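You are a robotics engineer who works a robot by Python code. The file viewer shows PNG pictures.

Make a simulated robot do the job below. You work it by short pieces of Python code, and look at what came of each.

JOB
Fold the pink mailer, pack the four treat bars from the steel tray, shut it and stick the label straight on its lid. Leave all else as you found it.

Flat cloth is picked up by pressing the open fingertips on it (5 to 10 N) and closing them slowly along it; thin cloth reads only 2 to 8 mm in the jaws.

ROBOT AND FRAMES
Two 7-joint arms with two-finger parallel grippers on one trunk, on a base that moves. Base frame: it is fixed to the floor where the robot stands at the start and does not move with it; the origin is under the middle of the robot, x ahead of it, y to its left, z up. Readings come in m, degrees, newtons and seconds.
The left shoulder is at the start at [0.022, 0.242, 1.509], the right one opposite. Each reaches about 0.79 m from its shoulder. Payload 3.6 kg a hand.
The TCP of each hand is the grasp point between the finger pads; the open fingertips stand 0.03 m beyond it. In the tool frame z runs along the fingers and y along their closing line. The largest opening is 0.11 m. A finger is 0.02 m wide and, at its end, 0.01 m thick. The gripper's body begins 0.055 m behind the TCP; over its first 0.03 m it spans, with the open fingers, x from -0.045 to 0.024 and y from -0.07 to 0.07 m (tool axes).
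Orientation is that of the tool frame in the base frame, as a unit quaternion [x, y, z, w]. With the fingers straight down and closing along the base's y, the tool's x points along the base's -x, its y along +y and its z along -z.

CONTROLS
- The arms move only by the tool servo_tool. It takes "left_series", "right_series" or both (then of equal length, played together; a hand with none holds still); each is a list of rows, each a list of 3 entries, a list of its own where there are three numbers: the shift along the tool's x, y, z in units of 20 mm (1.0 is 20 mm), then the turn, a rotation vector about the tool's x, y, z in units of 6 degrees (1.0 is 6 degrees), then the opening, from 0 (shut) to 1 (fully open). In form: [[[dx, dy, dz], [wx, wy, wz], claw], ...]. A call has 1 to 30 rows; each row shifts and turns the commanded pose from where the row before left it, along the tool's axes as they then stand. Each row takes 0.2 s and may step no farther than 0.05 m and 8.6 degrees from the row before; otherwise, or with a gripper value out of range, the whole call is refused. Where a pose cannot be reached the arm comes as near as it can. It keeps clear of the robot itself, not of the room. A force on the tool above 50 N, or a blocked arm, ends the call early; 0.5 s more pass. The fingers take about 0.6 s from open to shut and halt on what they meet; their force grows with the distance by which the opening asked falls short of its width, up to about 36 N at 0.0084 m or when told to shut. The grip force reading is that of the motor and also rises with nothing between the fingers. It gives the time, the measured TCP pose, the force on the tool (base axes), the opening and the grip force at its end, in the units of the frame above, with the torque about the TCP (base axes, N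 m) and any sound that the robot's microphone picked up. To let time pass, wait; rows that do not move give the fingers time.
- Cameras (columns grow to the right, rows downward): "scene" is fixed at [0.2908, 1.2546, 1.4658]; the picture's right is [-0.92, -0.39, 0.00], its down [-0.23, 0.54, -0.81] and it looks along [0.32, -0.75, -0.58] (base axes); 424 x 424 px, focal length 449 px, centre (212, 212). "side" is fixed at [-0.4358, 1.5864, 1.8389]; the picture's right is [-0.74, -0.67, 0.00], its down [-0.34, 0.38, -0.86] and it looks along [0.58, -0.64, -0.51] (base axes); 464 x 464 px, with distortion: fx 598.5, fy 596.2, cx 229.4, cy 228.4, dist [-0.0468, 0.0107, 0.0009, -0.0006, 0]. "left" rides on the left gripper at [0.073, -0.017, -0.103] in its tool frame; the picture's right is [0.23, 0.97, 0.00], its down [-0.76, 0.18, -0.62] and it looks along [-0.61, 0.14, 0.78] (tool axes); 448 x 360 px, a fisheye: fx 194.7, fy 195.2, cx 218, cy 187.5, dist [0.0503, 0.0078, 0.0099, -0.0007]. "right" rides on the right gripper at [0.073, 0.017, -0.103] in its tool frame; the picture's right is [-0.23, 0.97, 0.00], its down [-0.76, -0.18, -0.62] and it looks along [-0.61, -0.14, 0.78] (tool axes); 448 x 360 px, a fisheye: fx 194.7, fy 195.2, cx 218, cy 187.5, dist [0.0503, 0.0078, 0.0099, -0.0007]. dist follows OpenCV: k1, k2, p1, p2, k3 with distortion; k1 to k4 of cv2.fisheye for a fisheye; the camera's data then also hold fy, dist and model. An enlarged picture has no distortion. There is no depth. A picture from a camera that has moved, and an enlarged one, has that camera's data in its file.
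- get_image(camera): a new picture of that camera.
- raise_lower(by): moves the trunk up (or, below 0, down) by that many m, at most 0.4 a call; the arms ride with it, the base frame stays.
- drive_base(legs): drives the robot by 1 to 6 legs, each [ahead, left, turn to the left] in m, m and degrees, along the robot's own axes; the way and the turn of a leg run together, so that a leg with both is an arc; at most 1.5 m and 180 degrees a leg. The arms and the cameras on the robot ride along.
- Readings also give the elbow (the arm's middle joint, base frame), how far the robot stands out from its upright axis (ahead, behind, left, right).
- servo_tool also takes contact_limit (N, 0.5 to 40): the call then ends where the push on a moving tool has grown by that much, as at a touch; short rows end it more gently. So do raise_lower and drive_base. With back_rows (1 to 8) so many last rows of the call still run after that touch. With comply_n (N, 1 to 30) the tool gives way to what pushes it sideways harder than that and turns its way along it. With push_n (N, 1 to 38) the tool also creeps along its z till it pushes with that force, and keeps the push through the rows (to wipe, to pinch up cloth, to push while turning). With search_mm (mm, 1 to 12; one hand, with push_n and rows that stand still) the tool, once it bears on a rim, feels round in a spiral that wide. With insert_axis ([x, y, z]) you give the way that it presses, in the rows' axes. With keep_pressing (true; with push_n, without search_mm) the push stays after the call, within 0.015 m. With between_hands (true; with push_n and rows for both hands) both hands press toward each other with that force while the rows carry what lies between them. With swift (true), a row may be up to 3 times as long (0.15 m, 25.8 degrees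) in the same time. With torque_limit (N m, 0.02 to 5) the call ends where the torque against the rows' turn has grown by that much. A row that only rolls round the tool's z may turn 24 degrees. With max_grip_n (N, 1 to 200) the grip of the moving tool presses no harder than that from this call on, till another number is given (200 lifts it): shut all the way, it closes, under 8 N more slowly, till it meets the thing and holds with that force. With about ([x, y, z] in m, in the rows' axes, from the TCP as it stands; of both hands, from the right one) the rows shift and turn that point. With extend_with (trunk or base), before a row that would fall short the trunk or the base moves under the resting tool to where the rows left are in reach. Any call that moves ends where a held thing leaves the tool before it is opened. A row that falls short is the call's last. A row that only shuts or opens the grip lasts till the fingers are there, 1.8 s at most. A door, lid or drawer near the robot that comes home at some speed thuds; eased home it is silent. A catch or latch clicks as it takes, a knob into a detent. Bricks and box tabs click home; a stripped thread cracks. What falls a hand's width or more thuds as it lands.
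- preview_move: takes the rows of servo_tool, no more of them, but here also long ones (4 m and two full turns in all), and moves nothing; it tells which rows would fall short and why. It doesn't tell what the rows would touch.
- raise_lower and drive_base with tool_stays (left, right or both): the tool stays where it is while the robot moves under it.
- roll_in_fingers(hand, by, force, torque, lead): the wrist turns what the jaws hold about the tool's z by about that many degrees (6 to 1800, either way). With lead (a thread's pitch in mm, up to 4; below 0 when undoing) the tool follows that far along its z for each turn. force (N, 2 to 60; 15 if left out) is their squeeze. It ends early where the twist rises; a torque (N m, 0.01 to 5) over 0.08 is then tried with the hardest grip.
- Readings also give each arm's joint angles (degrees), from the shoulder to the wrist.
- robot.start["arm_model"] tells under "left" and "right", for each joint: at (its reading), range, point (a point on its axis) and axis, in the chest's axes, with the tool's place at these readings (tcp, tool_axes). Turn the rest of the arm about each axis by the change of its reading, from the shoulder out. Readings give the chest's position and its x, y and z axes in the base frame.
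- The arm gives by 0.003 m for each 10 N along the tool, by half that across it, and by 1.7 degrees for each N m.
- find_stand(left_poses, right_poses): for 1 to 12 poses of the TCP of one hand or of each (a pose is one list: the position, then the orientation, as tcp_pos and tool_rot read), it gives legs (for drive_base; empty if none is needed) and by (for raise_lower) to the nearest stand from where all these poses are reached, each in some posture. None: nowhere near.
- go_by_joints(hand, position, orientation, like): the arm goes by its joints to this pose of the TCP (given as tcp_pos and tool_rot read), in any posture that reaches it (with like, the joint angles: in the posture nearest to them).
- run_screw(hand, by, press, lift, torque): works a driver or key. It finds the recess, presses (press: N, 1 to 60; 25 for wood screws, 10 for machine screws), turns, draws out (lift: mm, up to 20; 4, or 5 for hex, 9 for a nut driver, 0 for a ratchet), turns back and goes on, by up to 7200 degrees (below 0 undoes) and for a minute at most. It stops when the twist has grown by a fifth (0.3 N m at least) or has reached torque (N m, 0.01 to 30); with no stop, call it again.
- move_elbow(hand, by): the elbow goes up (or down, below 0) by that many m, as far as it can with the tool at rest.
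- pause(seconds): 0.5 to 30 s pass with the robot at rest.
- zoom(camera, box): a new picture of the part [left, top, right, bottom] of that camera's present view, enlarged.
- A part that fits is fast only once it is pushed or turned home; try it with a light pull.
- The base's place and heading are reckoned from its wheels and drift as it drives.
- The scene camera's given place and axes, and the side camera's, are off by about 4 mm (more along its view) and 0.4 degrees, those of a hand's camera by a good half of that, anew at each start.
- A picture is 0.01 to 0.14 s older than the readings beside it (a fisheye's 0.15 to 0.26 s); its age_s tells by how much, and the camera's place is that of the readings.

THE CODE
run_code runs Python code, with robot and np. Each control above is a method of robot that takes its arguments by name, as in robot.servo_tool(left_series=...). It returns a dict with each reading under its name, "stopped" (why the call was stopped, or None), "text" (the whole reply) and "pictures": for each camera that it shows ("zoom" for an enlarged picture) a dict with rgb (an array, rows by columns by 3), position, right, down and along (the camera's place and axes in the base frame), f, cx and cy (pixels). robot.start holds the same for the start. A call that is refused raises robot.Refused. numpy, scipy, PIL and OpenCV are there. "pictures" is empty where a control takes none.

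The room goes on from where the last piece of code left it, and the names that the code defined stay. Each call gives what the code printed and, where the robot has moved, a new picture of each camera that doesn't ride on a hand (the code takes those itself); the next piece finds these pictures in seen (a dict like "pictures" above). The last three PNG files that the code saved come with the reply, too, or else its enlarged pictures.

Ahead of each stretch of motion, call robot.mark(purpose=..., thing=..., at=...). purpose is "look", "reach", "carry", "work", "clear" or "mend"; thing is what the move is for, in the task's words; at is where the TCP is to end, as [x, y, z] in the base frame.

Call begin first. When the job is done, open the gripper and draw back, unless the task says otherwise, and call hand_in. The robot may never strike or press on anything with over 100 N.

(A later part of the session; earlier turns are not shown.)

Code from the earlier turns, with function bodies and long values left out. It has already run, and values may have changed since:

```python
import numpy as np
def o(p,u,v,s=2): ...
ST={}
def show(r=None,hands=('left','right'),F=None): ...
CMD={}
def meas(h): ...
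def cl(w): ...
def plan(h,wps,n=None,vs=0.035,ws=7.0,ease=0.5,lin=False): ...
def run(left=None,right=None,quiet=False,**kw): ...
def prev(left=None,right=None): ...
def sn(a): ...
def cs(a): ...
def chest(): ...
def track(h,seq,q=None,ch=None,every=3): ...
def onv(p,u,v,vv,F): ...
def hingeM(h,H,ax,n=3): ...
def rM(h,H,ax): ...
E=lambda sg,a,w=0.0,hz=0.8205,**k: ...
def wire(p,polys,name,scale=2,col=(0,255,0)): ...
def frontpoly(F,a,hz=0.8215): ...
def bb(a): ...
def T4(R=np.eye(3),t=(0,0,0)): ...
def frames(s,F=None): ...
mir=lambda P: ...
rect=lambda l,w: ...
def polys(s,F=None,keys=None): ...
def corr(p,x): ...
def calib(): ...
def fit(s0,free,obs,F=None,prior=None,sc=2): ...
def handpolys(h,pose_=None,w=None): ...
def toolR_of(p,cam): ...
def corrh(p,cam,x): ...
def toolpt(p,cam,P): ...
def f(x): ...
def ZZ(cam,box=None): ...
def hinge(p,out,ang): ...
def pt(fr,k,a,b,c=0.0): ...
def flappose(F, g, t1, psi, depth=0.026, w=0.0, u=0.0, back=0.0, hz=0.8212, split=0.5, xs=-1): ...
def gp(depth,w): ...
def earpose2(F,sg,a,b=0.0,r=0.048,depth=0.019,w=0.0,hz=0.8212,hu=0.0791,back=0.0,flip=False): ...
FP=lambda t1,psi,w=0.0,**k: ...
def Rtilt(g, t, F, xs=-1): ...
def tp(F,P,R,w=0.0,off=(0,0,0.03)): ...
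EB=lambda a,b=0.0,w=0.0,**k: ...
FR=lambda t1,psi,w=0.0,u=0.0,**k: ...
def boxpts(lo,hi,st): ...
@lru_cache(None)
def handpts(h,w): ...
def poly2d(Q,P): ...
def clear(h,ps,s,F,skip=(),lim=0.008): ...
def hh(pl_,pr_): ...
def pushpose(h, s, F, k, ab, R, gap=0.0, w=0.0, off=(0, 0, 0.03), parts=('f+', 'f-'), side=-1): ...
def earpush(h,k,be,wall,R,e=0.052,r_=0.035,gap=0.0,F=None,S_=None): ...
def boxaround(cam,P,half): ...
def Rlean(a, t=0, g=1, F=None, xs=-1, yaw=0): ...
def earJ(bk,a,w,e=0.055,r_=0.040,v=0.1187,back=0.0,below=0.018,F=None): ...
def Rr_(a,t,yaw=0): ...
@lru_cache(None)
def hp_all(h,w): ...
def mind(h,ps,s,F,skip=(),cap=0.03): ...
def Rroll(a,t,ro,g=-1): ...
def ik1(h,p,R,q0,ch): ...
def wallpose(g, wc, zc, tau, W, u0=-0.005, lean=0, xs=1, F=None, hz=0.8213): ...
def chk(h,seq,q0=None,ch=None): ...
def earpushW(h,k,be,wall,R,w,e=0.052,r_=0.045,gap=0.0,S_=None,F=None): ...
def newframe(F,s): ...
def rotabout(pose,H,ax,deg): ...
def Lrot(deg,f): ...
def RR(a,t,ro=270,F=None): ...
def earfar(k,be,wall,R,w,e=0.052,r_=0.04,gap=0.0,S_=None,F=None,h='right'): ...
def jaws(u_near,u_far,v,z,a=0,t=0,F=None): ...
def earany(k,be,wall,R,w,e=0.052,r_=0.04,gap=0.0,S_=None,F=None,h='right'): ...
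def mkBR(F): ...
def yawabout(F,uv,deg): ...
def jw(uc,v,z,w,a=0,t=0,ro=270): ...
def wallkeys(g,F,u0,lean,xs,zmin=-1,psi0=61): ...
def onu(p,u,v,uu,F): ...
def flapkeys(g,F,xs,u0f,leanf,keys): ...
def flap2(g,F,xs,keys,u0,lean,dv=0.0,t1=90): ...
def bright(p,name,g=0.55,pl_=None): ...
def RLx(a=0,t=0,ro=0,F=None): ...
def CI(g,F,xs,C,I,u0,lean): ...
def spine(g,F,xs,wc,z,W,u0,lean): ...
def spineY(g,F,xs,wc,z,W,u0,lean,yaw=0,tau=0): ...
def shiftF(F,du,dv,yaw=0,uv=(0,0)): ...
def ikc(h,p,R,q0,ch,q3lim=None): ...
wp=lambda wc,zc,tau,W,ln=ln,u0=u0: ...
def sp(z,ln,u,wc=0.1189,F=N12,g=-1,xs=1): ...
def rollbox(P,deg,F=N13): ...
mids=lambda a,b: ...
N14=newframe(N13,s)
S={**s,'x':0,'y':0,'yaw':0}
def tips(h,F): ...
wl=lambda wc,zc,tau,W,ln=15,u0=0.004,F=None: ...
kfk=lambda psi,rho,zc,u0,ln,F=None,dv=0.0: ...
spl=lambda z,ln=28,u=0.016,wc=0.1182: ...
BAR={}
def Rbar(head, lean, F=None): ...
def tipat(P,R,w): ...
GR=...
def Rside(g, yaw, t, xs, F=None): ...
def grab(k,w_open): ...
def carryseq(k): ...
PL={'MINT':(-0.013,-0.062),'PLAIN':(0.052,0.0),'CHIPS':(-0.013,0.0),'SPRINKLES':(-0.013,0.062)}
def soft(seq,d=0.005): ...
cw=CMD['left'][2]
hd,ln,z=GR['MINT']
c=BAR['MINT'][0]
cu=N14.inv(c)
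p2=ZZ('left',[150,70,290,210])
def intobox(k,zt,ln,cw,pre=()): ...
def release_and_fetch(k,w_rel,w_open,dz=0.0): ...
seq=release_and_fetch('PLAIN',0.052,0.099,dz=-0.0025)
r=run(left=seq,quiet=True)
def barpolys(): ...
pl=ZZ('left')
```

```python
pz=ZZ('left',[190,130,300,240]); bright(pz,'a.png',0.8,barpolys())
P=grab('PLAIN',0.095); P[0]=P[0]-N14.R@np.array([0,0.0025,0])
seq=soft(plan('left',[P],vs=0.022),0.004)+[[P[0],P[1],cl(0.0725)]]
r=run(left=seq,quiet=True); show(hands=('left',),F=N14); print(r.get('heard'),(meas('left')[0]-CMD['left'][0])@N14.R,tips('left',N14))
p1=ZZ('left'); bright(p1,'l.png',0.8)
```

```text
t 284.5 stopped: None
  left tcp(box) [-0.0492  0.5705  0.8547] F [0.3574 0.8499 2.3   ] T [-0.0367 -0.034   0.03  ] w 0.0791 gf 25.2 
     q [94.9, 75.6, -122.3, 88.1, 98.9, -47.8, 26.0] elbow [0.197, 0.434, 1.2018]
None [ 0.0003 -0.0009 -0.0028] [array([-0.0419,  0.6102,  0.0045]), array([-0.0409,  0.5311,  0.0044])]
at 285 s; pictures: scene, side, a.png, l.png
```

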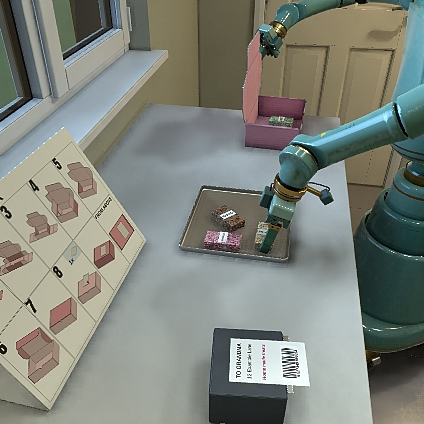

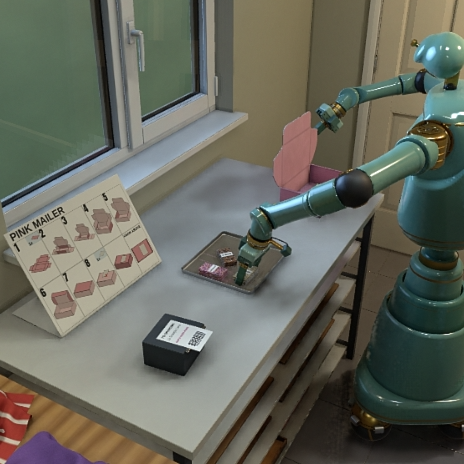

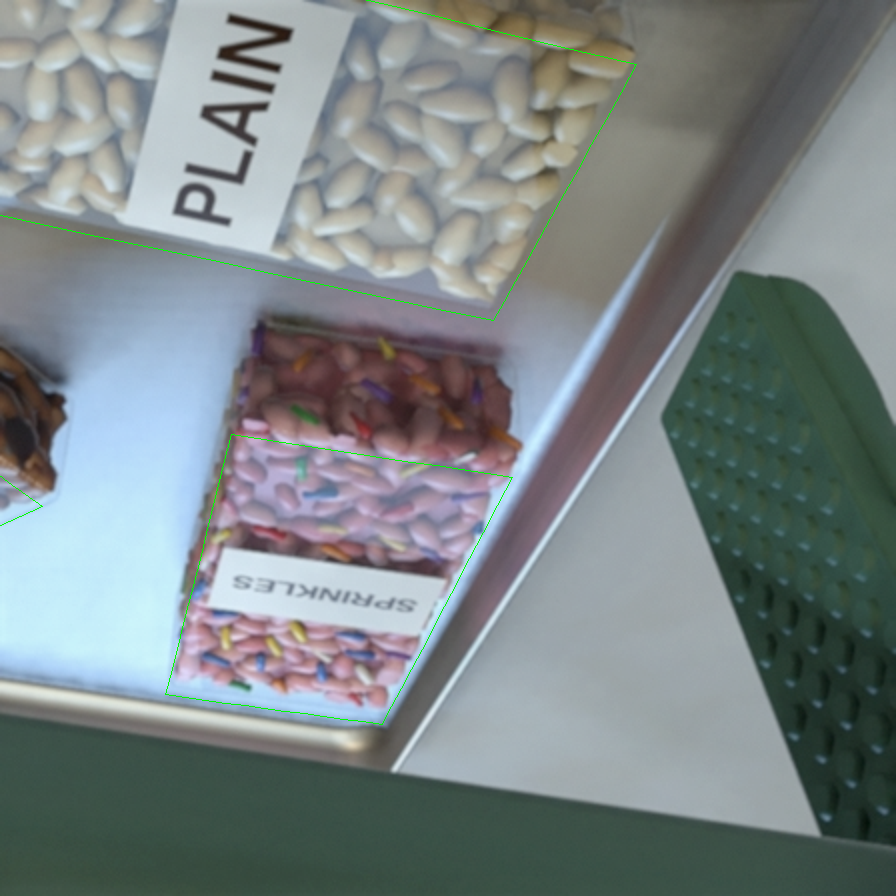

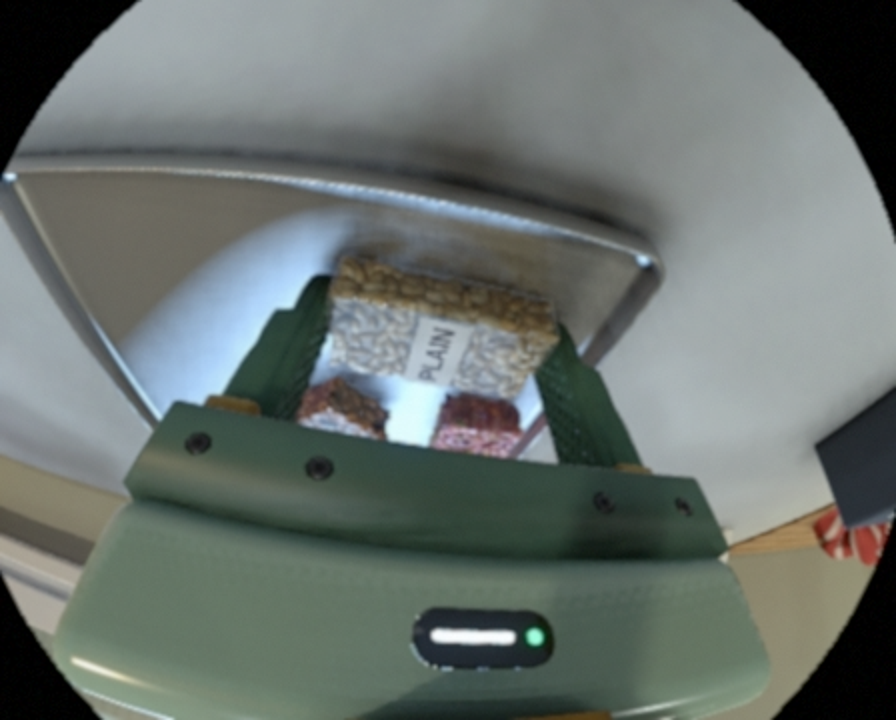

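```python
PL.update(PLAIN=(0.0515,-0.048),SPRINKLES=(0.0515,0.048),CHIPS=(-0.013,0.055))
def lift_pre(k,cw):
    hd,ln,z=GR[k]; p,R,_=CMD['left']; t=p+R.apply([0,0,0.03]); cu=N14.inv(t); uu=min(PL[k][0],0.012)
    return [tipat([t[0],t[1],0.862],R,cw),tipat(N14((cu[0]*0.8+uu*0.2,cu[1]-0.10,0.895)),Rbar(hd*0.75,ln),cw)]
cw=CMD['left'][2]*.11
seq=soft(plan('left',intobox('PLAIN',0.825,15,cw,lift_pre('PLAIN',cw)),vs=0.036,ws=6),0.004)
print(len(seq),[(round(mind('left',[x[0],x[1],cl(0.079)],S,N14)[0]*1000)) for x in seq],clear('left',[seq[-1][0],seq[-1][1],cl(0.088)],S,N14,lim=0.02)); prev(left=seq)
print([tuple(float(a) for a in N14.inv(x[0]+x[1].apply([0,0,0.03])).round(3)) for x in seq[-12:]])
```

```text
26 [30, 30, 30, 30, 30, 30, 30, 30, 30, 30, 30, 30, 30, 30, 26, 30, 25, 30, 30, 30, 29, 17, 12, 12, 6, 2] [('f+', 'table', 2.4), ('f+', 'base', 0.0), ('f+', 'Bk', 17.1), ('f-', 'table', 2.4), ('f-', 'base', 0.0), ('f-', 'Bk', 17.1), ('f-', 'eBR', 10.7), ('f-', 'R1', 13.4), ('f-', 'R2', 7.2), ('f-', 'R3', 6.0), ('body', 'lid', 14.6), ('body', 'R1', 17.1), ('body', 'R2', 11.1), ('body', 'R3', 10.9)]
preview left 26 every row is in reach
[(0.008, 0.154, 0.921), (0.012, 0.116, 0.921), (0.015, 0.078, 0.92), (0.018, 0.043, 0.92), (0.023, 0.013, 0.919), (0.029, -0.01, 0.918), (0.039, -0.03, 0.907), (0.049, -0.045, 0.883), (0.051, -0.048, 0.862), (0.051, -0.048, 0.843), (0.051, -0.048, 0.829), (0.051, -0.048, 0.825)]
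at 285 s; pictures: scene, side
```

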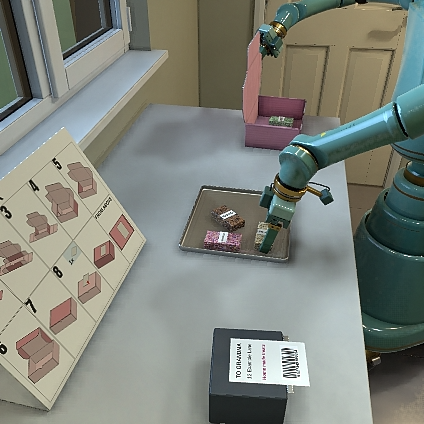

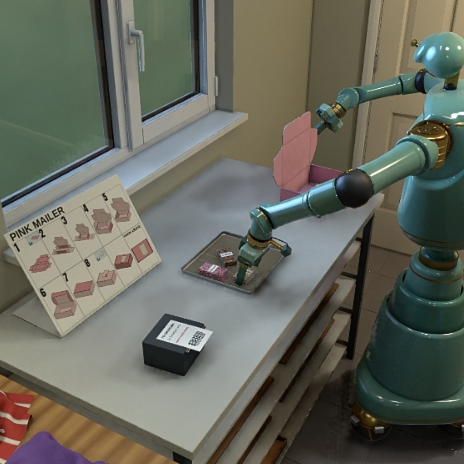

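```python
seq=plan('left',intobox('PLAIN',0.825,15,cw,lift_pre('PLAIN',cw))[:-2]+[tipat(N14((0.0515,-0.048,0.875)),Rbar(0,15),cw),tipat(N14((0.0515,-0.048,0.852)),Rbar(0,15),cw)],vs=0.036,ws=6)
robot.mark(purpose='carry',thing='plain treat bar',at=[float(x) for x in tipat(N14((0.0515,-0.048,0.825)),Rbar(0,15),cw)[0]])
r=run(left=seq,quiet=True); show(hands=('left',),F=N14); print(r.get('heard'),(meas('left')[0]-CMD['left'][0])@N14.R,tips('left',N14))
def rectuv(u,v,du,dv,z): return [N14((u+i*du,v+j*dv,z)) for i,j in((1,1),(1,-1),(-1,-1),(-1,1),(1,1))]
pl=ZZ('left'); bright(pl,'l.png',0.7,polys(S,N14,['base'])+[rectuv(-0.0105,-0.062,0.039,0.02,0.843)])
pd=ZZ('side',boxaround('side',N14((0.02,-0.03,0.86)),35)); wire(pd,polys(S,N14,['base','R2','Bk'])+[rectuv(-0.0105,-0.062,0.039,0.02,0.843)],'b.png')
ps=ZZ('scene',boxaround('scene',N14((0.02,-0.03,0.86)),32)); wire(ps,polys(S,N14,['base','R2','Bk'])+[rectuv(-0.0105,-0.062,0.039,0.02,0.843)],'a.png')
```

```text
t 289.8 stopped: None
  left tcp(box) [ 0.046  -0.0481  0.8798] F [-0.6444  0.9299 -0.5   ] T [0.0215 0.0063 0.02  ] w 0.0791 gf 24.9 
     q [88.8, -14.5, -112.1, 55.6, 100.5, -75.4, 95.9] elbow [0.4735, 0.0841, 1.1638]
None [ 0.0023 -0.0001 -0.0012] [array([ 0.0536, -0.0086,  0.0294]), array([ 0.0541, -0.0877,  0.0297])]
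at 290 s; pictures: scene, side, l.png, b.png, a.png
```

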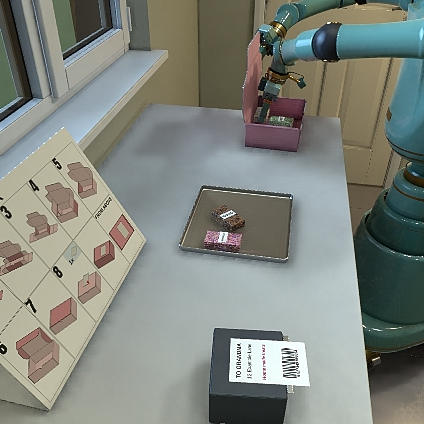

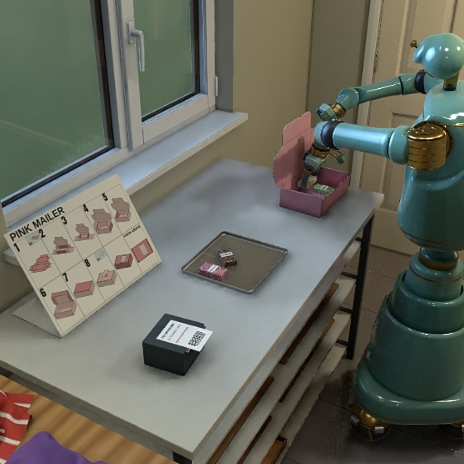

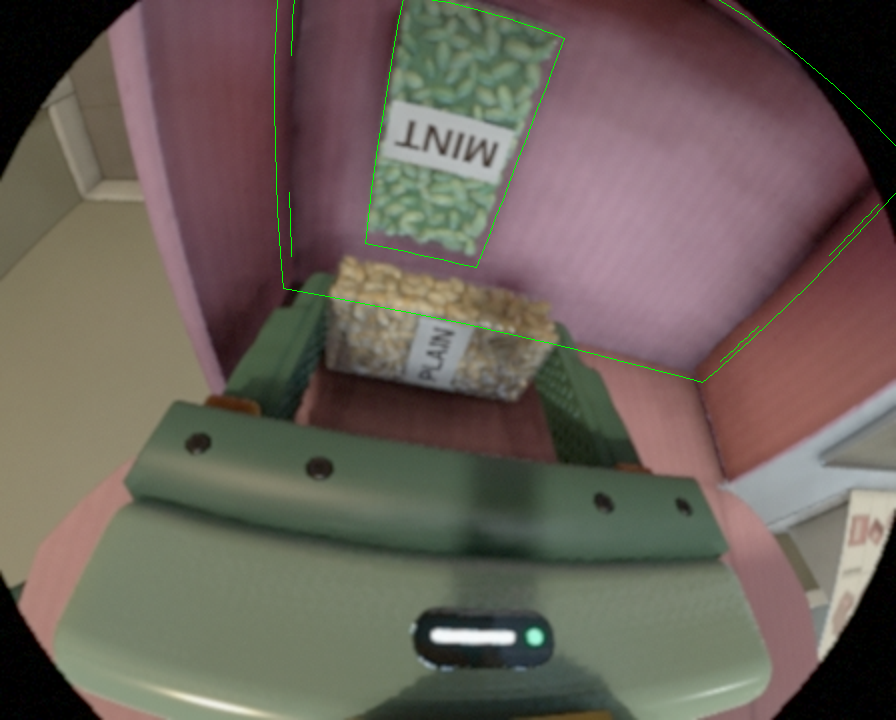

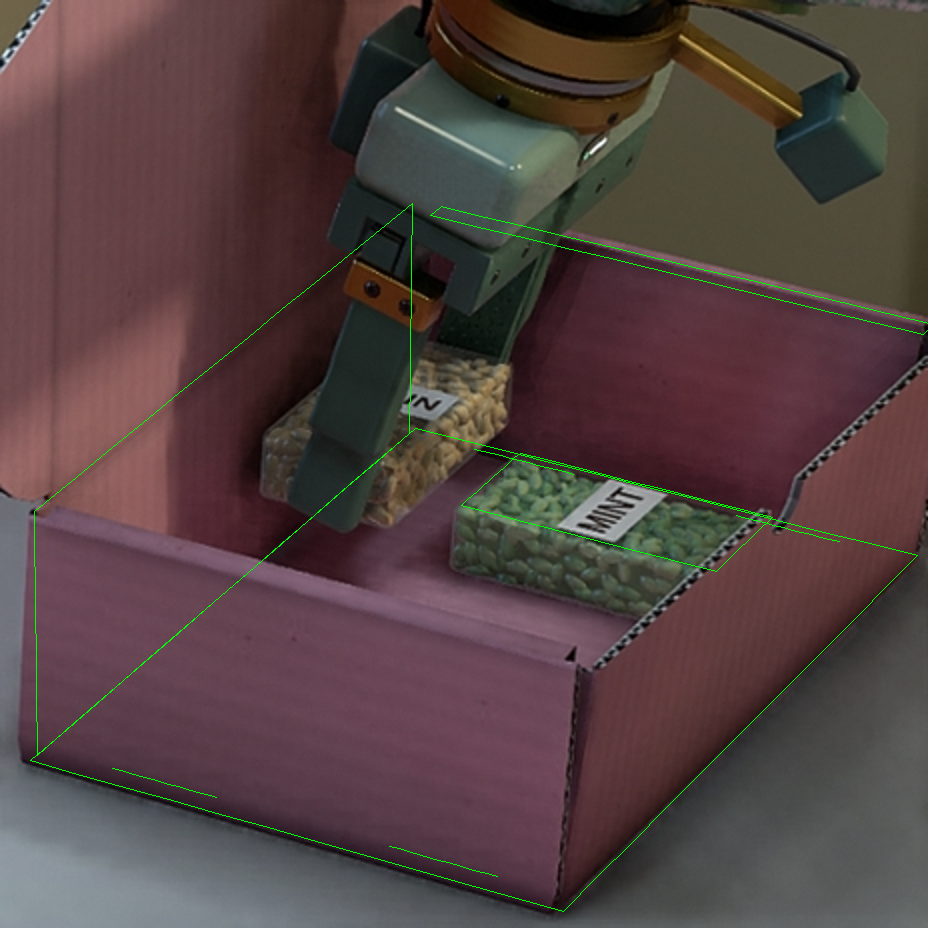

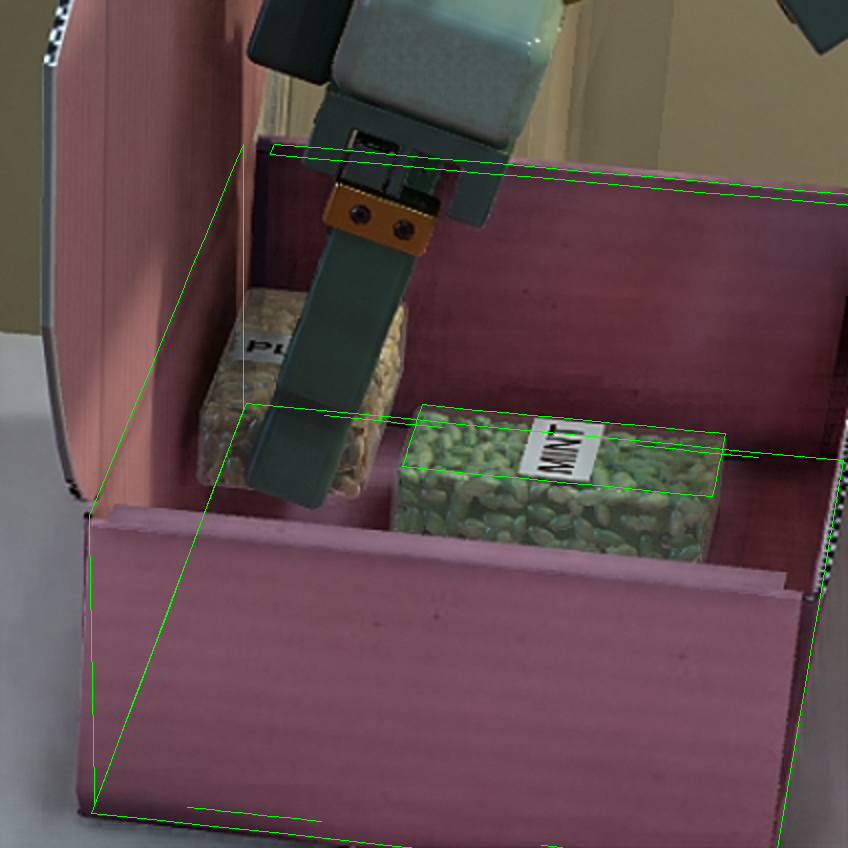

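```python
print(N14.inv(onv(*o(ps,360,496),-0.009,N14)),N14.inv(onv(*o(ps,198,482),-0.009,N14)),N14.inv(onv(*o(ps,393,473),-0.042,N14)))
seq=soft(plan('left',[tipat(N14((0.0515,-0.048,0.8255)),Rbar(0,15),cw)],vs=0.014),0.003)
r=run(left=seq,quiet=True); show(hands=('left',),F=N14); print(r.get('heard'),tips('left',N14))
if not r['stopped'] and abs(ST['left_force'][2])<12:
    dz=float(np.clip(0.0037-tips('left',N14)[0][2],-0.003,0)); dz=0 if dz>-0.001 else dz
    seq=release_and_fetch('CHIPS',0.087,0.064,dz=dz)
    print(dz,len(seq),[(round(mind('left',x,S,N14)[0]*1000)) for x in seq]); prev(left=seq)
```

```text
[-0.5814  0.1778  0.8486] [-0.5415  0.1705  0.8481] [-0.5918  0.1461  0.841 ]
t 291.0 stopped: None
  left tcp(box) [ 0.0467 -0.0495  0.855 ] F [-0.1698 -0.3757  0.    ] T [-0.0045  0.0313  0.    ] w 0.0791 gf 25.3 
     q [85.2, -16.0, -112.9, 50.9, 98.2, -73.3, 93.4] elbow [0.4719, 0.0736, 1.1463]
None [array([ 0.0543, -0.0101,  0.0046]), array([ 0.0547, -0.0892,  0.0049])]
0 22 [2, 8, 8, 19, 30, 30, 30, 23, 30, 26, 28, 30, 30, 30, 30, 30, 30, 30, 30, 30, 30, 30]
preview left 22 every row is in reach
at 291 s; pictures: scene, side
```

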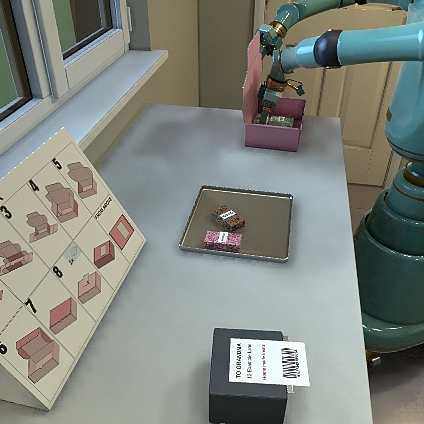

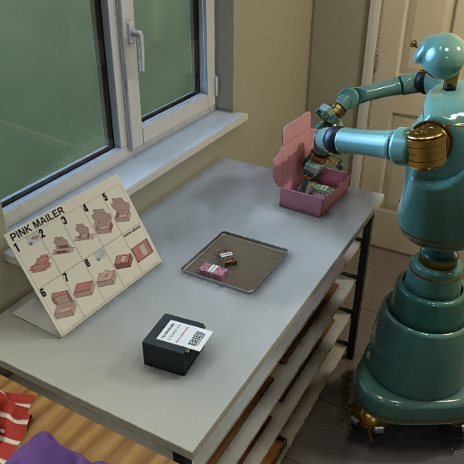

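```python
for hd in (94.7,-85.3):
    for ln in (15,-15):
        c=BAR['SPRINKLES'][0]; a=tipat([c[0],c[1],0.8285],Rbar(hd,ln),0.095)
        print(hd,ln,chk('left',[tipat(N14((0.0,0.25,0.92)),Rbar(hd*.2,ln),0.09),tipat(N14((0.02,0.45,0.9)),Rbar(hd*.7,ln),0.09),a]))
GR['SPRINKLES']=(BAR['SPRINKLES'][1]-N14.deg+90,15,0.8285)
seq=release_and_fetch('SPRINKLES',0.087,0.099)
print(len(seq),[(round(mind('left',x,S,N14)[0]*1000)) for x in seq]); prev(left=seq)
```

```text
94.7 15 [([108, 38, -120, 112, 95, -78, 117], 0.0, 27), ([108, 52, -126, 94, 102, -79, 131], 0.0, 21), ([88, 45, -119, 44, 116, -73, 116], 0.0, 28)]
94.7 -15 [([100, 33, -111, 83, 137, -93, 89], 0.0, 27), ([99, 53, -114, 69, 140, -87, 98], 0.0, 24), ([78, 40, -104, 11, 153, -89, 84], 0.106, 9)]
-85.3 15 [([102, 46, -112, 112, 94, -73, 72], 0.0, 32), ([89, 65, -98, 85, 120, -75, -24], 0.0, 44), ([77, 40, -92, 11, 142, -90, -95], 0.106, 9)]
-85.3 -15 [([99, 29, -110, 82, 135, -102, 63], 0.0, 29), ([94, 48, -105, 79, 116, -103, 2], 0.0, 42), ([82, 47, -101, 44, 106, -80, -62], 0.0, 42)]
28 [2, 8, 8, 18, 30, 30, 30, 23, 26, 30, 23, 30, 30, 30, 30, 30, 30, 30, 30, 30, 30, 30, 30, 30, 30, 30, 30, 30]
preview left 28 every row is in reach
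at 291 s; pictures: scene, side
```

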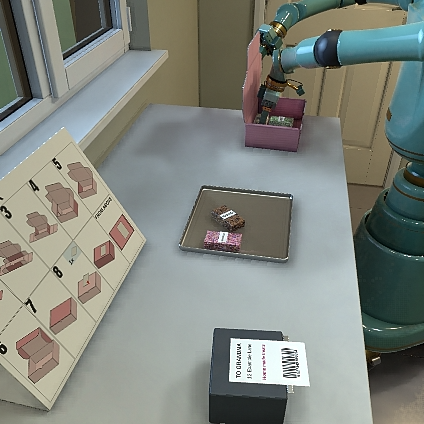

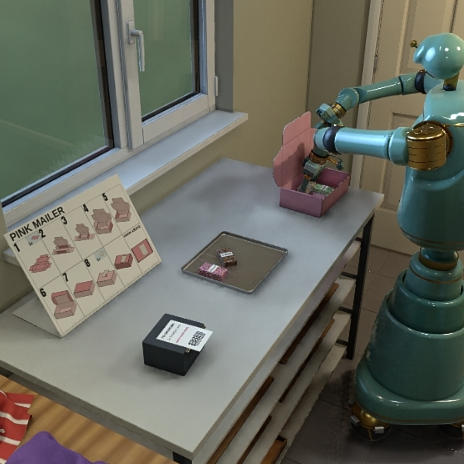

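```python
robot.mark(purpose='reach',thing='sprinkles treat bar',at=[float(x) for x in grab('SPRINKLES',0.099)[0]])
r=run(left=seq,quiet=True); show(hands=('left',),F=N14); print(r.get('heard'),(meas('left')[0]-CMD['left'][0])@N14.R)
for k in('MINT','PLAIN'): BAR.pop(k,None)
pl=ZZ('left'); bright(pl,'l.png',0.8,barpolys()+handpolys('left',grab('SPRINKLES',0.099))[:4])
pd=ZZ('side',boxaround('side',N14((0.02,-0.03,0.86)),35)); wire(pd,polys(S,N14,['base','R2','Bk']),'b.png')
```

```text
t 297.3 stopped: None
  left tcp(box) [0.0486 0.6029 0.8957] F [ 0.   0.  -0.3] T [ 0.0197 -0.0036  0.    ] w 0.0991 gf 0.0 
     q [93.4, 47.7, -118.7, 49.7, 115.4, -78.4, 119.9] elbow [0.341, 0.3783, 1.1916]
None [ 0.0003 -0.0001  0.0007]
at 297 s; pictures: scene, side, l.png, b.png
```

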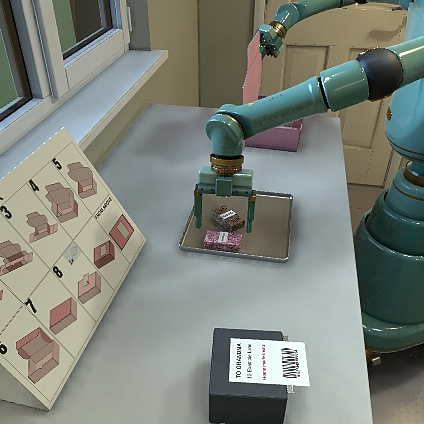

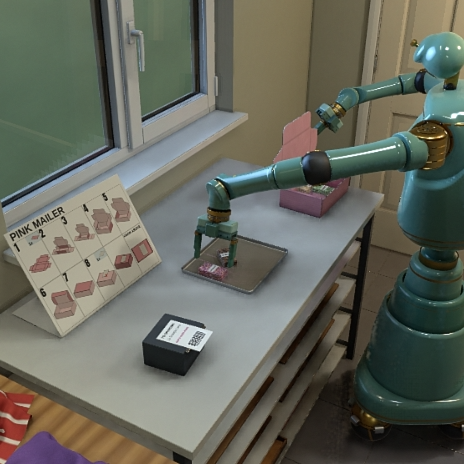

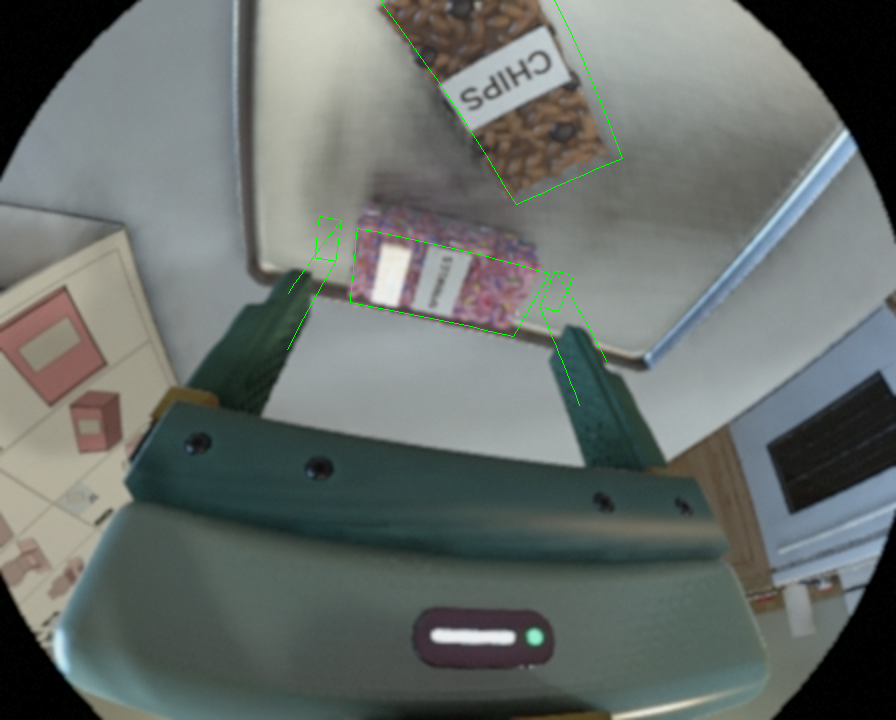

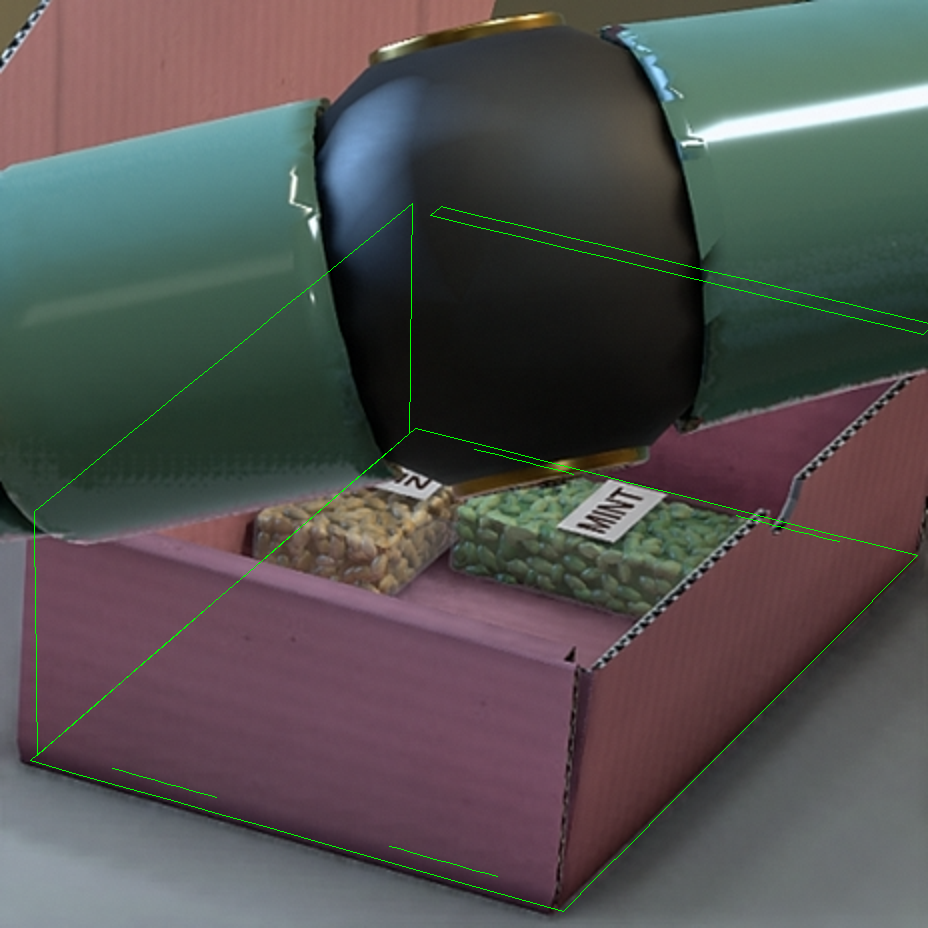

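```python
P=grab('SPRINKLES',0.096); P[0]=P[0]+N14.R@np.array([0.001,0,-0.0005])
seq=soft(plan('left',[P],vs=0.022),0.004)+[[P[0],P[1],cl(0.0725)]]
r=run(left=seq,quiet=True); show(hands=('left',),F=N14); print(r.get('heard'),(meas('left')[0]-CMD['left'][0])@N14.R,tips('left',N14))
zg=tips('left',N14)[0][2]+0.8213
if not r['stopped'] and 0.076<ST['left_gripper_width']<0.082 and ST['left_finger_force']>15:
    cw=CMD['left'][2]*.11
    seq=plan('left',intobox('SPRINKLES',0.825,15,cw,lift_pre('SPRINKLES',cw))[:-2]+[tipat(N14((0.0505,0.049,0.875)),Rbar(0,15),cw),tipat(N14((0.0505,0.049,0.852)),Rbar(0,15),cw)],vs=0.036,ws=6.3)
    print(len(seq),[(round(mind('left',[x[0],x[1],cl(0.079)],S,N14)[0]*1000)) for x in seq]); prev(left=seq)
```

```text
t 299.3 stopped: None
  left tcp(box) [0.0485 0.6024 0.857 ] F [-0.7423 -0.1703  1.9   ] T [-0.0036 -0.0197 -0.02  ] w 0.0791 gf 28.6 
     q [87.0, 44.5, -117.0, 43.2, 114.7, -73.4, 116.3] elbow [0.3519, 0.3707, 1.1656]
None [-0.0007 -0.0006  0.    ] [array([0.0086, 0.6067, 0.0065]), array([0.0874, 0.6138, 0.007 ])]
25 [30, 30, 30, 30, 30, 30, 30, 30, 30, 30, 30, 30, 30, 30, 30, 30, 30, 26, 30, 30, 23, 15, 13, 11, 11]
preview left 25 every row is in reach
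at 299 s; pictures: scene, side
```

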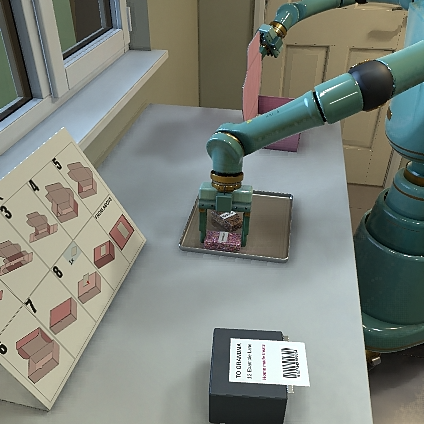

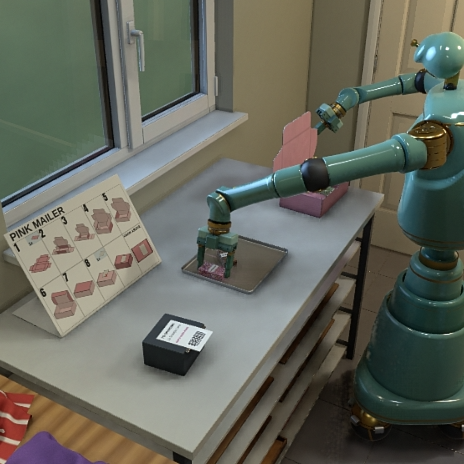

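```python
robot.mark(purpose='carry',thing='sprinkles treat bar',at=[float(x) for x in tipat(N14((0.0505,0.049,0.827)),Rbar(0,15),cw)[0]])
r=run(left=seq,quiet=True); show(hands=('left',),F=N14); print(r.get('heard'),(meas('left')[0]-CMD['left'][0])@N14.R,tips('left',N14))
pl=ZZ('left'); bright(pl,'l.png',0.7,polys(S,N14,['base'])+[rectuv(0.0545,-0.0495,0.02,0.039,0.843)])
ps=ZZ('scene',boxaround('scene',N14((0.02,0.02,0.87)),32)); wire(ps,polys(S,N14,['base','L2','Bk']),'a.png')
```

```text
t 304.6 stopped: None
  left tcp(box) [0.0445 0.0481 0.8804] F [-0.5098 -0.0092 -0.3   ] T [0.0116 0.0081 0.01  ] w 0.0791 gf 28.0 
     q [91.6, 4.1, -112.0, 77.1, 94.4, -74.2, 99.6] elbow [0.4736, 0.184, 1.1803]
None [ 0.0017 -0.0009 -0.0006] [array([0.0518, 0.0876, 0.0299]), array([0.0526, 0.0085, 0.0303])]
at 305 s; pictures: scene, side, l.png, a.png
```

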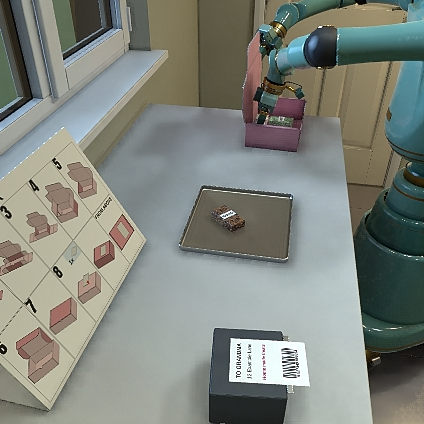

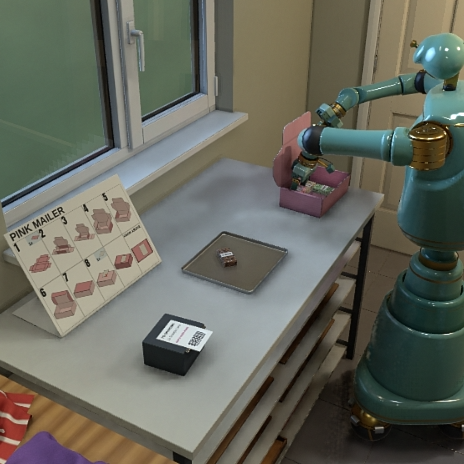

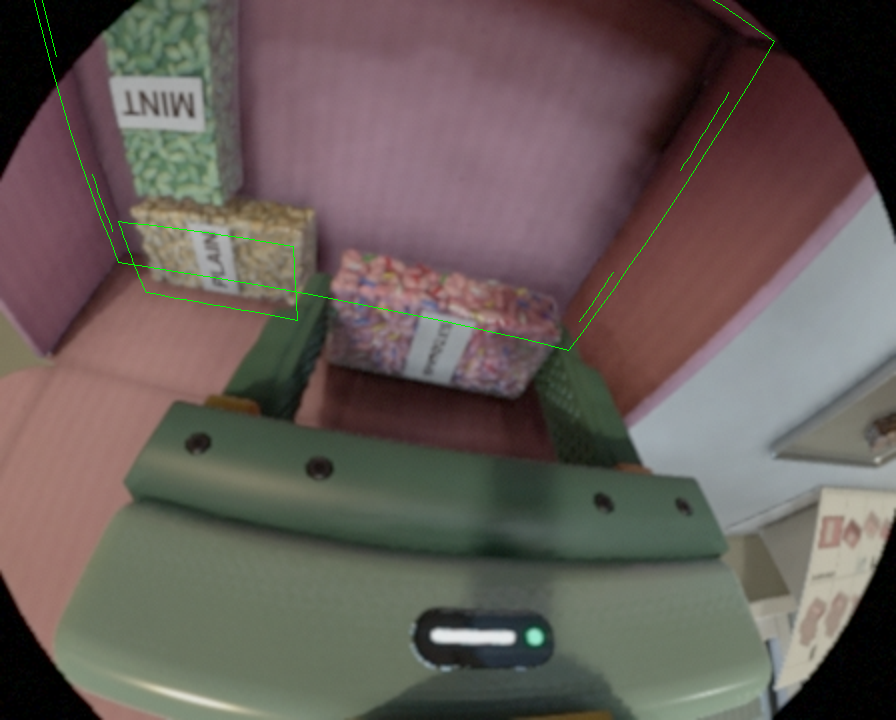

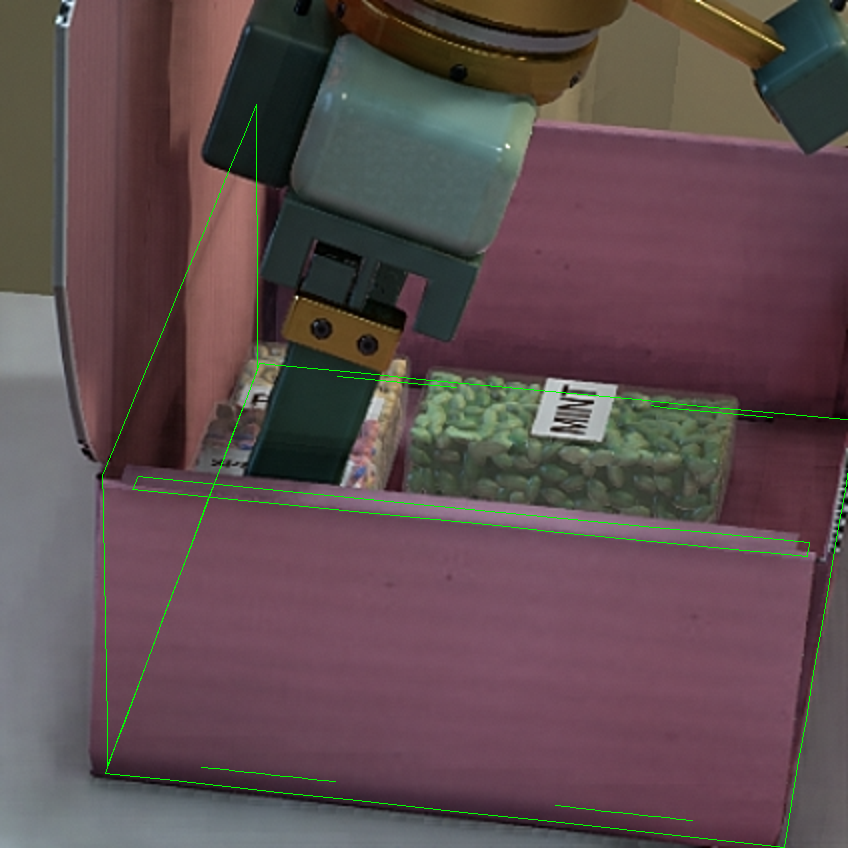

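```python
seq=soft(plan('left',[tipat(N14((0.0505,0.0495,0.827)),Rbar(0,15),cw)],vs=0.014),0.003)
r=run(left=seq,quiet=True); show(hands=('left',),F=N14); print(r.get('heard'),tips('left',N14))
if not r['stopped'] and abs(ST['left_force'][2])<12:
    dz=float(np.clip(0.0057-tips('left',N14)[0][2],-0.003,0)); dz=0 if dz>-0.0012 else dz
    seq=release_and_fetch('CHIPS',0.087,0.064,dz=dz)
    m=[(round(mind('left',x,S,N14)[0]*1000)) for x in seq]; print(dz,len(seq),m); prev(left=seq)
    if min(m[1:])>=5:
        robot.mark(purpose='reach',thing='chips treat bar',at=[float(x) for x in grab('CHIPS',0.06)[0]])
        r=run(left=seq,quiet=True); show(hands=('left',),F=N14); print(r.get('heard'),(meas('left')[0]-CMD['left'][0])@N14.R)
        BAR.pop('SPRINKLES',None); pl=ZZ('left'); bright(pl,'l.png',0.8,barpolys()+handpolys('left',grab('CHIPS',0.06))[:4])
```

```text
t 305.9 stopped: None
  left tcp(box) [0.044  0.0476 0.8586] F [-0.5639  0.8137 -0.4   ] T [-0.0295  0.0054 -0.05  ] w 0.0791 gf 29.0 
     q [88.6, 3.1, -112.6, 74.3, 91.8, -72.2, 98.6] elbow [0.4721, 0.1815, 1.1606]
None [array([0.0514, 0.0871, 0.0081]), array([0.0522, 0.008 , 0.0085])]
-0.0023999999999999994 20 [1, 1, 6, 6, 4, 17, 30, 30, 25, 30, 30, 30, 30, 30, 30, 30, 30, 30, 30, 30]
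preview left 20 every row is in reach
at 306 s; pictures: scene, side
```

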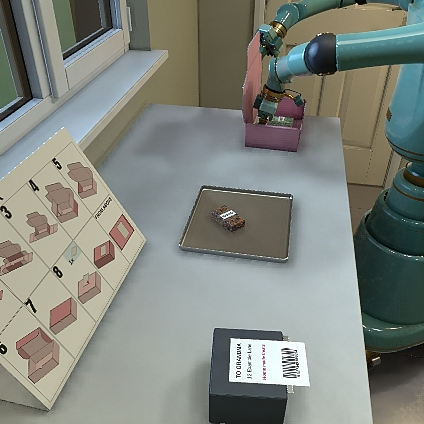

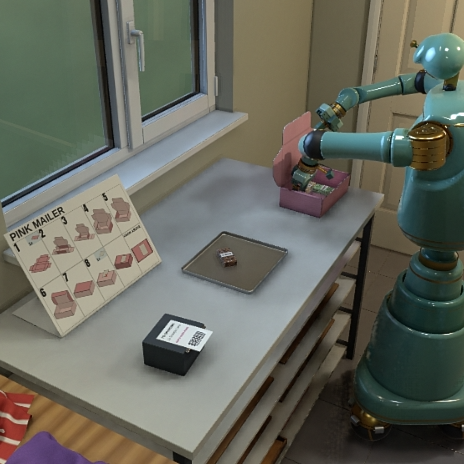

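```python
def release_and_fetch(k,w_rel,w_open,dz=0.0):
    p,R,c_=CMD['left']; p=p+[0,0,dz]; head=([[p,R,c_]] if dz else [])+[[p,R,cl(w_rel)]]
    save=CMD['left']; CMD['left']=head[-1]
    t=N14.inv(p+R.apply([0,0,0.03])); hd,ln,z=GR[k]; c=BAR[k][0]; cu=N14.inv(c); uu=min(t[0],0.01)
    w=[tipat(N14((t[0]-0.002,t[1]-0.001,0.866)),R,w_rel),tipat(N14(((t[0]+uu)/2,t[1]+0.004,0.912)),R,w_open),tipat(N14((uu,0.165,0.92)),Rbar(hd*0.05,ln),w_open),
       tipat(N14((cu[0]*0.8+uu*0.2,cu[1]-0.10,0.90)),Rbar(hd*0.8,ln),w_open),tipat([c[0],c[1],0.866],Rbar(hd,ln),w_open)]
    s=head+plan('left',w,vs=0.038,ws=6); CMD['left']=save; return s
seq=release_and_fetch('CHIPS',0.087,0.064,dz=dz)
m=[(round(mind('left',x,S,N14)[0]*1000)) for x in seq]; print(dz,len(seq),m); prev(left=seq)
if min(m[2:])>=5:
    robot.mark(purpose='reach',thing='chips treat bar',at=[float(x) for x in grab('CHIPS',0.06)[0]])
    r=run(left=seq,quiet=True); show(hands=('left',),F=N14); print(r.get('heard'),(meas('left')[0]-CMD['left'][0])@N14.R)
    BAR.pop('SPRINKLES',None); pl=ZZ('left'); bright(pl,'l.png',0.8,barpolys()+handpolys('left',grab('CHIPS',0.06))[:4])
```

```text
-0.0023999999999999994 21 [1, 1, 7, 7, 16, 26, 21, 30, 26, 30, 30, 30, 30, 30, 30, 30, 30, 30, 30, 30, 30]
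preview left 21 every row is in reach
t 310.8 stopped: None
  left tcp(box) [0.0509 0.5263 0.8925] F [ 0.027  -0.4114  0.4   ] T [-0.0063  0.0215 -0.01  ] w 0.0639 gf 0.0 
     q [86.1, 54.1, -99.5, 60.6, 119.3, -79.2, -13.1] elbow [0.3123, 0.3989, 1.1712]
None [-0.0015 -0.0001 -0.0034]
at 311 s; pictures: scene, side, l.png
```

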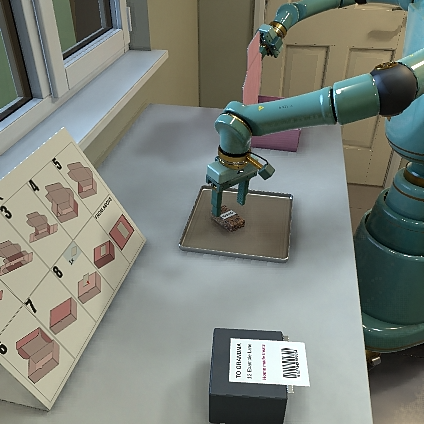

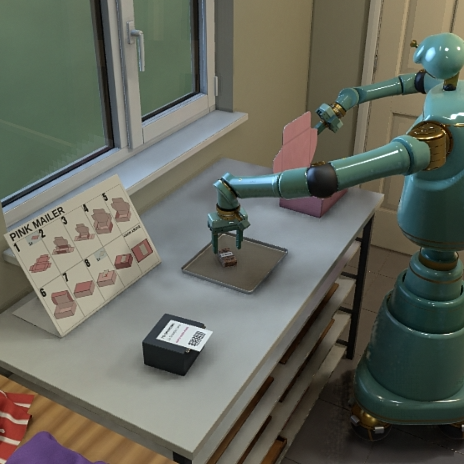

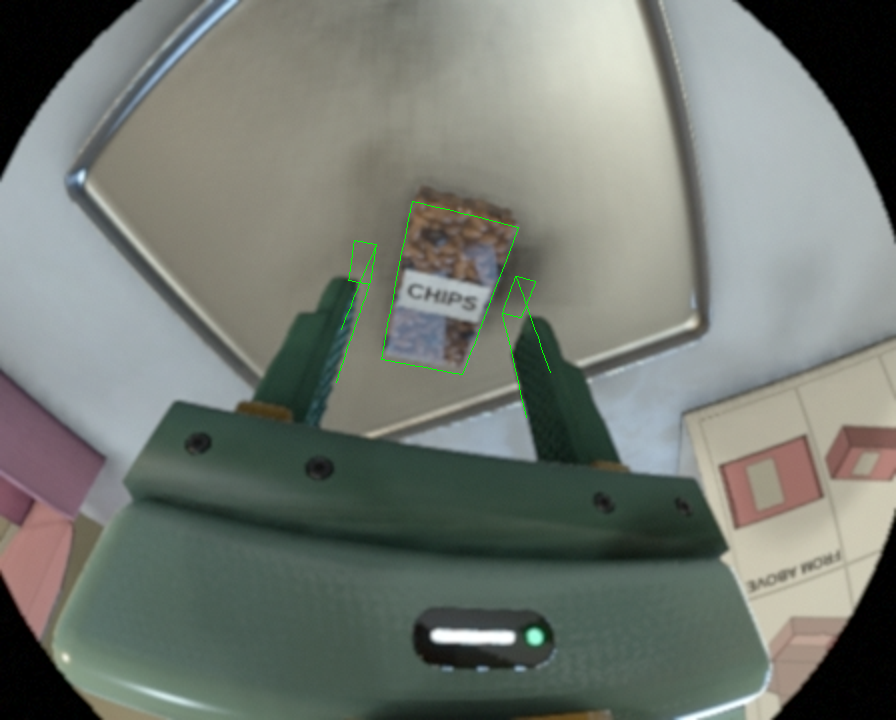

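```python
GR['CHIPS']=(GR['CHIPS'][0],5,0.8285); PL['CHIPS']=(-0.016,0.052)
P=grab('CHIPS',0.06)
seq=soft(plan('left',[P],vs=0.022),0.004)+[[P[0],P[1],cl(0.0348)]]
r=run(left=seq,quiet=True); show(hands=('left',),F=N14); print(r.get('heard'),(meas('left')[0]-CMD['left'][0])@N14.R,tips('left',N14))
zg=np.mean([t[2] for t in tips('left',N14)])+0.8213
if not r['stopped'] and 0.038<ST['left_gripper_width']<0.044 and ST['left_finger_force']>15:
    cw=CMD['left'][2]*.11
    w=intobox('CHIPS',zg-0.001,5,cw,lift_pre('CHIPS',cw)); w[3]=tipat(N14((-0.017,0.066,0.914)),Rbar(0,5),cw)
    seq=soft(plan('left',w,vs=0.036,ws=6),0.004)
    m=[(round(mind('left',[x[0],x[1],cl(0.041)],S,N14)[0]*1000)) for x in seq]; print(len(seq),m); prev(left=seq)
    print([tuple(float(a) for a in N14.inv(x[0]+x[1].apply([0,0,0.03])).round(3)) for x in seq[-10:]])
```

```text
t 312.8 stopped: None
  left tcp(box) [0.0513 0.5242 0.857 ] F [0.4114 0.027  0.3   ] T [-0.0331 -0.0143  0.04  ] w 0.0415 gf 21.3 
     q [81.5, 51.7, -98.6, 56.7, 117.7, -74.6, -16.3] elbow [0.3201, 0.3896, 1.1569]
None [-0.0011 -0.0022 -0.0014] [array([0.0663, 0.5387, 0.0058]), array([0.0406, 0.5062, 0.0058])]
22 [30, 30, 30, 30, 30, 30, 30, 30, 30, 30, 30, 30, 30, 27, 29, 24, 28, 29, 27, 21, 9, 5]
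preview left 22 every row is in reach
[(-0.017, 0.186, 0.921), (-0.022, 0.153, 0.921), (-0.022, 0.115, 0.92), (-0.019, 0.082, 0.917), (-0.017, 0.064, 0.913), (-0.016, 0.054, 0.888), (-0.016, 0.052, 0.862), (-0.016, 0.052, 0.843), (-0.016, 0.052, 0.83), (-0.016, 0.052, 0.826)]
at 313 s; pictures: scene, side
```

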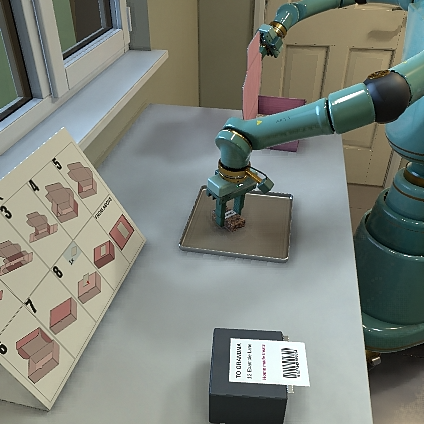

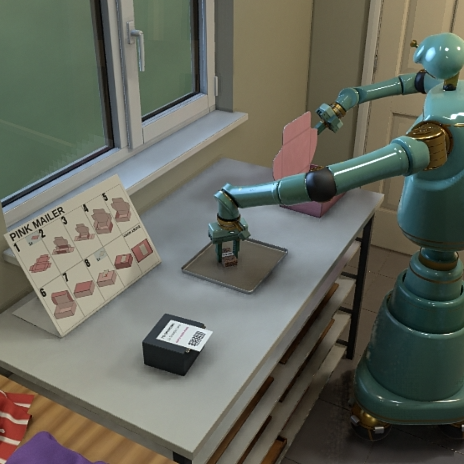

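```python
robot.mark(purpose='carry',thing='chips treat bar',at=[float(x) for x in seq[-1][0]])
r=run(left=seq,quiet=True); show(hands=('left',),F=N14); print(r.get('heard'),(meas('left')[0]-CMD['left'][0])@N14.R,tips('left',N14),zg)
pl=ZZ('left'); bright(pl,'l.png',0.7,polys(S,N14,['base','F']))
pd=ZZ('side',boxaround('side',N14((0.02,0,0.95)),62)); wire(pd,polys(S,N14,['base','Bk','lid','dL','dR','tuck']),'b.png')
ps=ZZ('scene',boxaround('scene',N14((0.03,0,0.95)),68)); wire(ps,polys(S,N14,['base','Bk','lid','dL','dR','tuck']),'a.png')
```

```text
t 315.7 stopped: stopped in row 13 (left hand): the held thing left the tool; the commanded pose is now the measured one
  left tcp(box) [-0.0049  0.2528  0.9456] F [0.0357 0.1968 0.    ] T [-0.0608  0.0009  0.    ] w 0.035 gf 0.1 
     q [99.9, 41.2, -109.2, 104.3, 107.0, -82.5, 76.7] elbow [0.3738, 0.3591, 1.2226]
None [0. 0. 0.] [array([0.0006, 0.2697, 0.0944]), array([-0.0048,  0.2351,  0.0944])] 0.8271000000000001
at 316 s; pictures: scene, side, l.png, b.png, a.png
```

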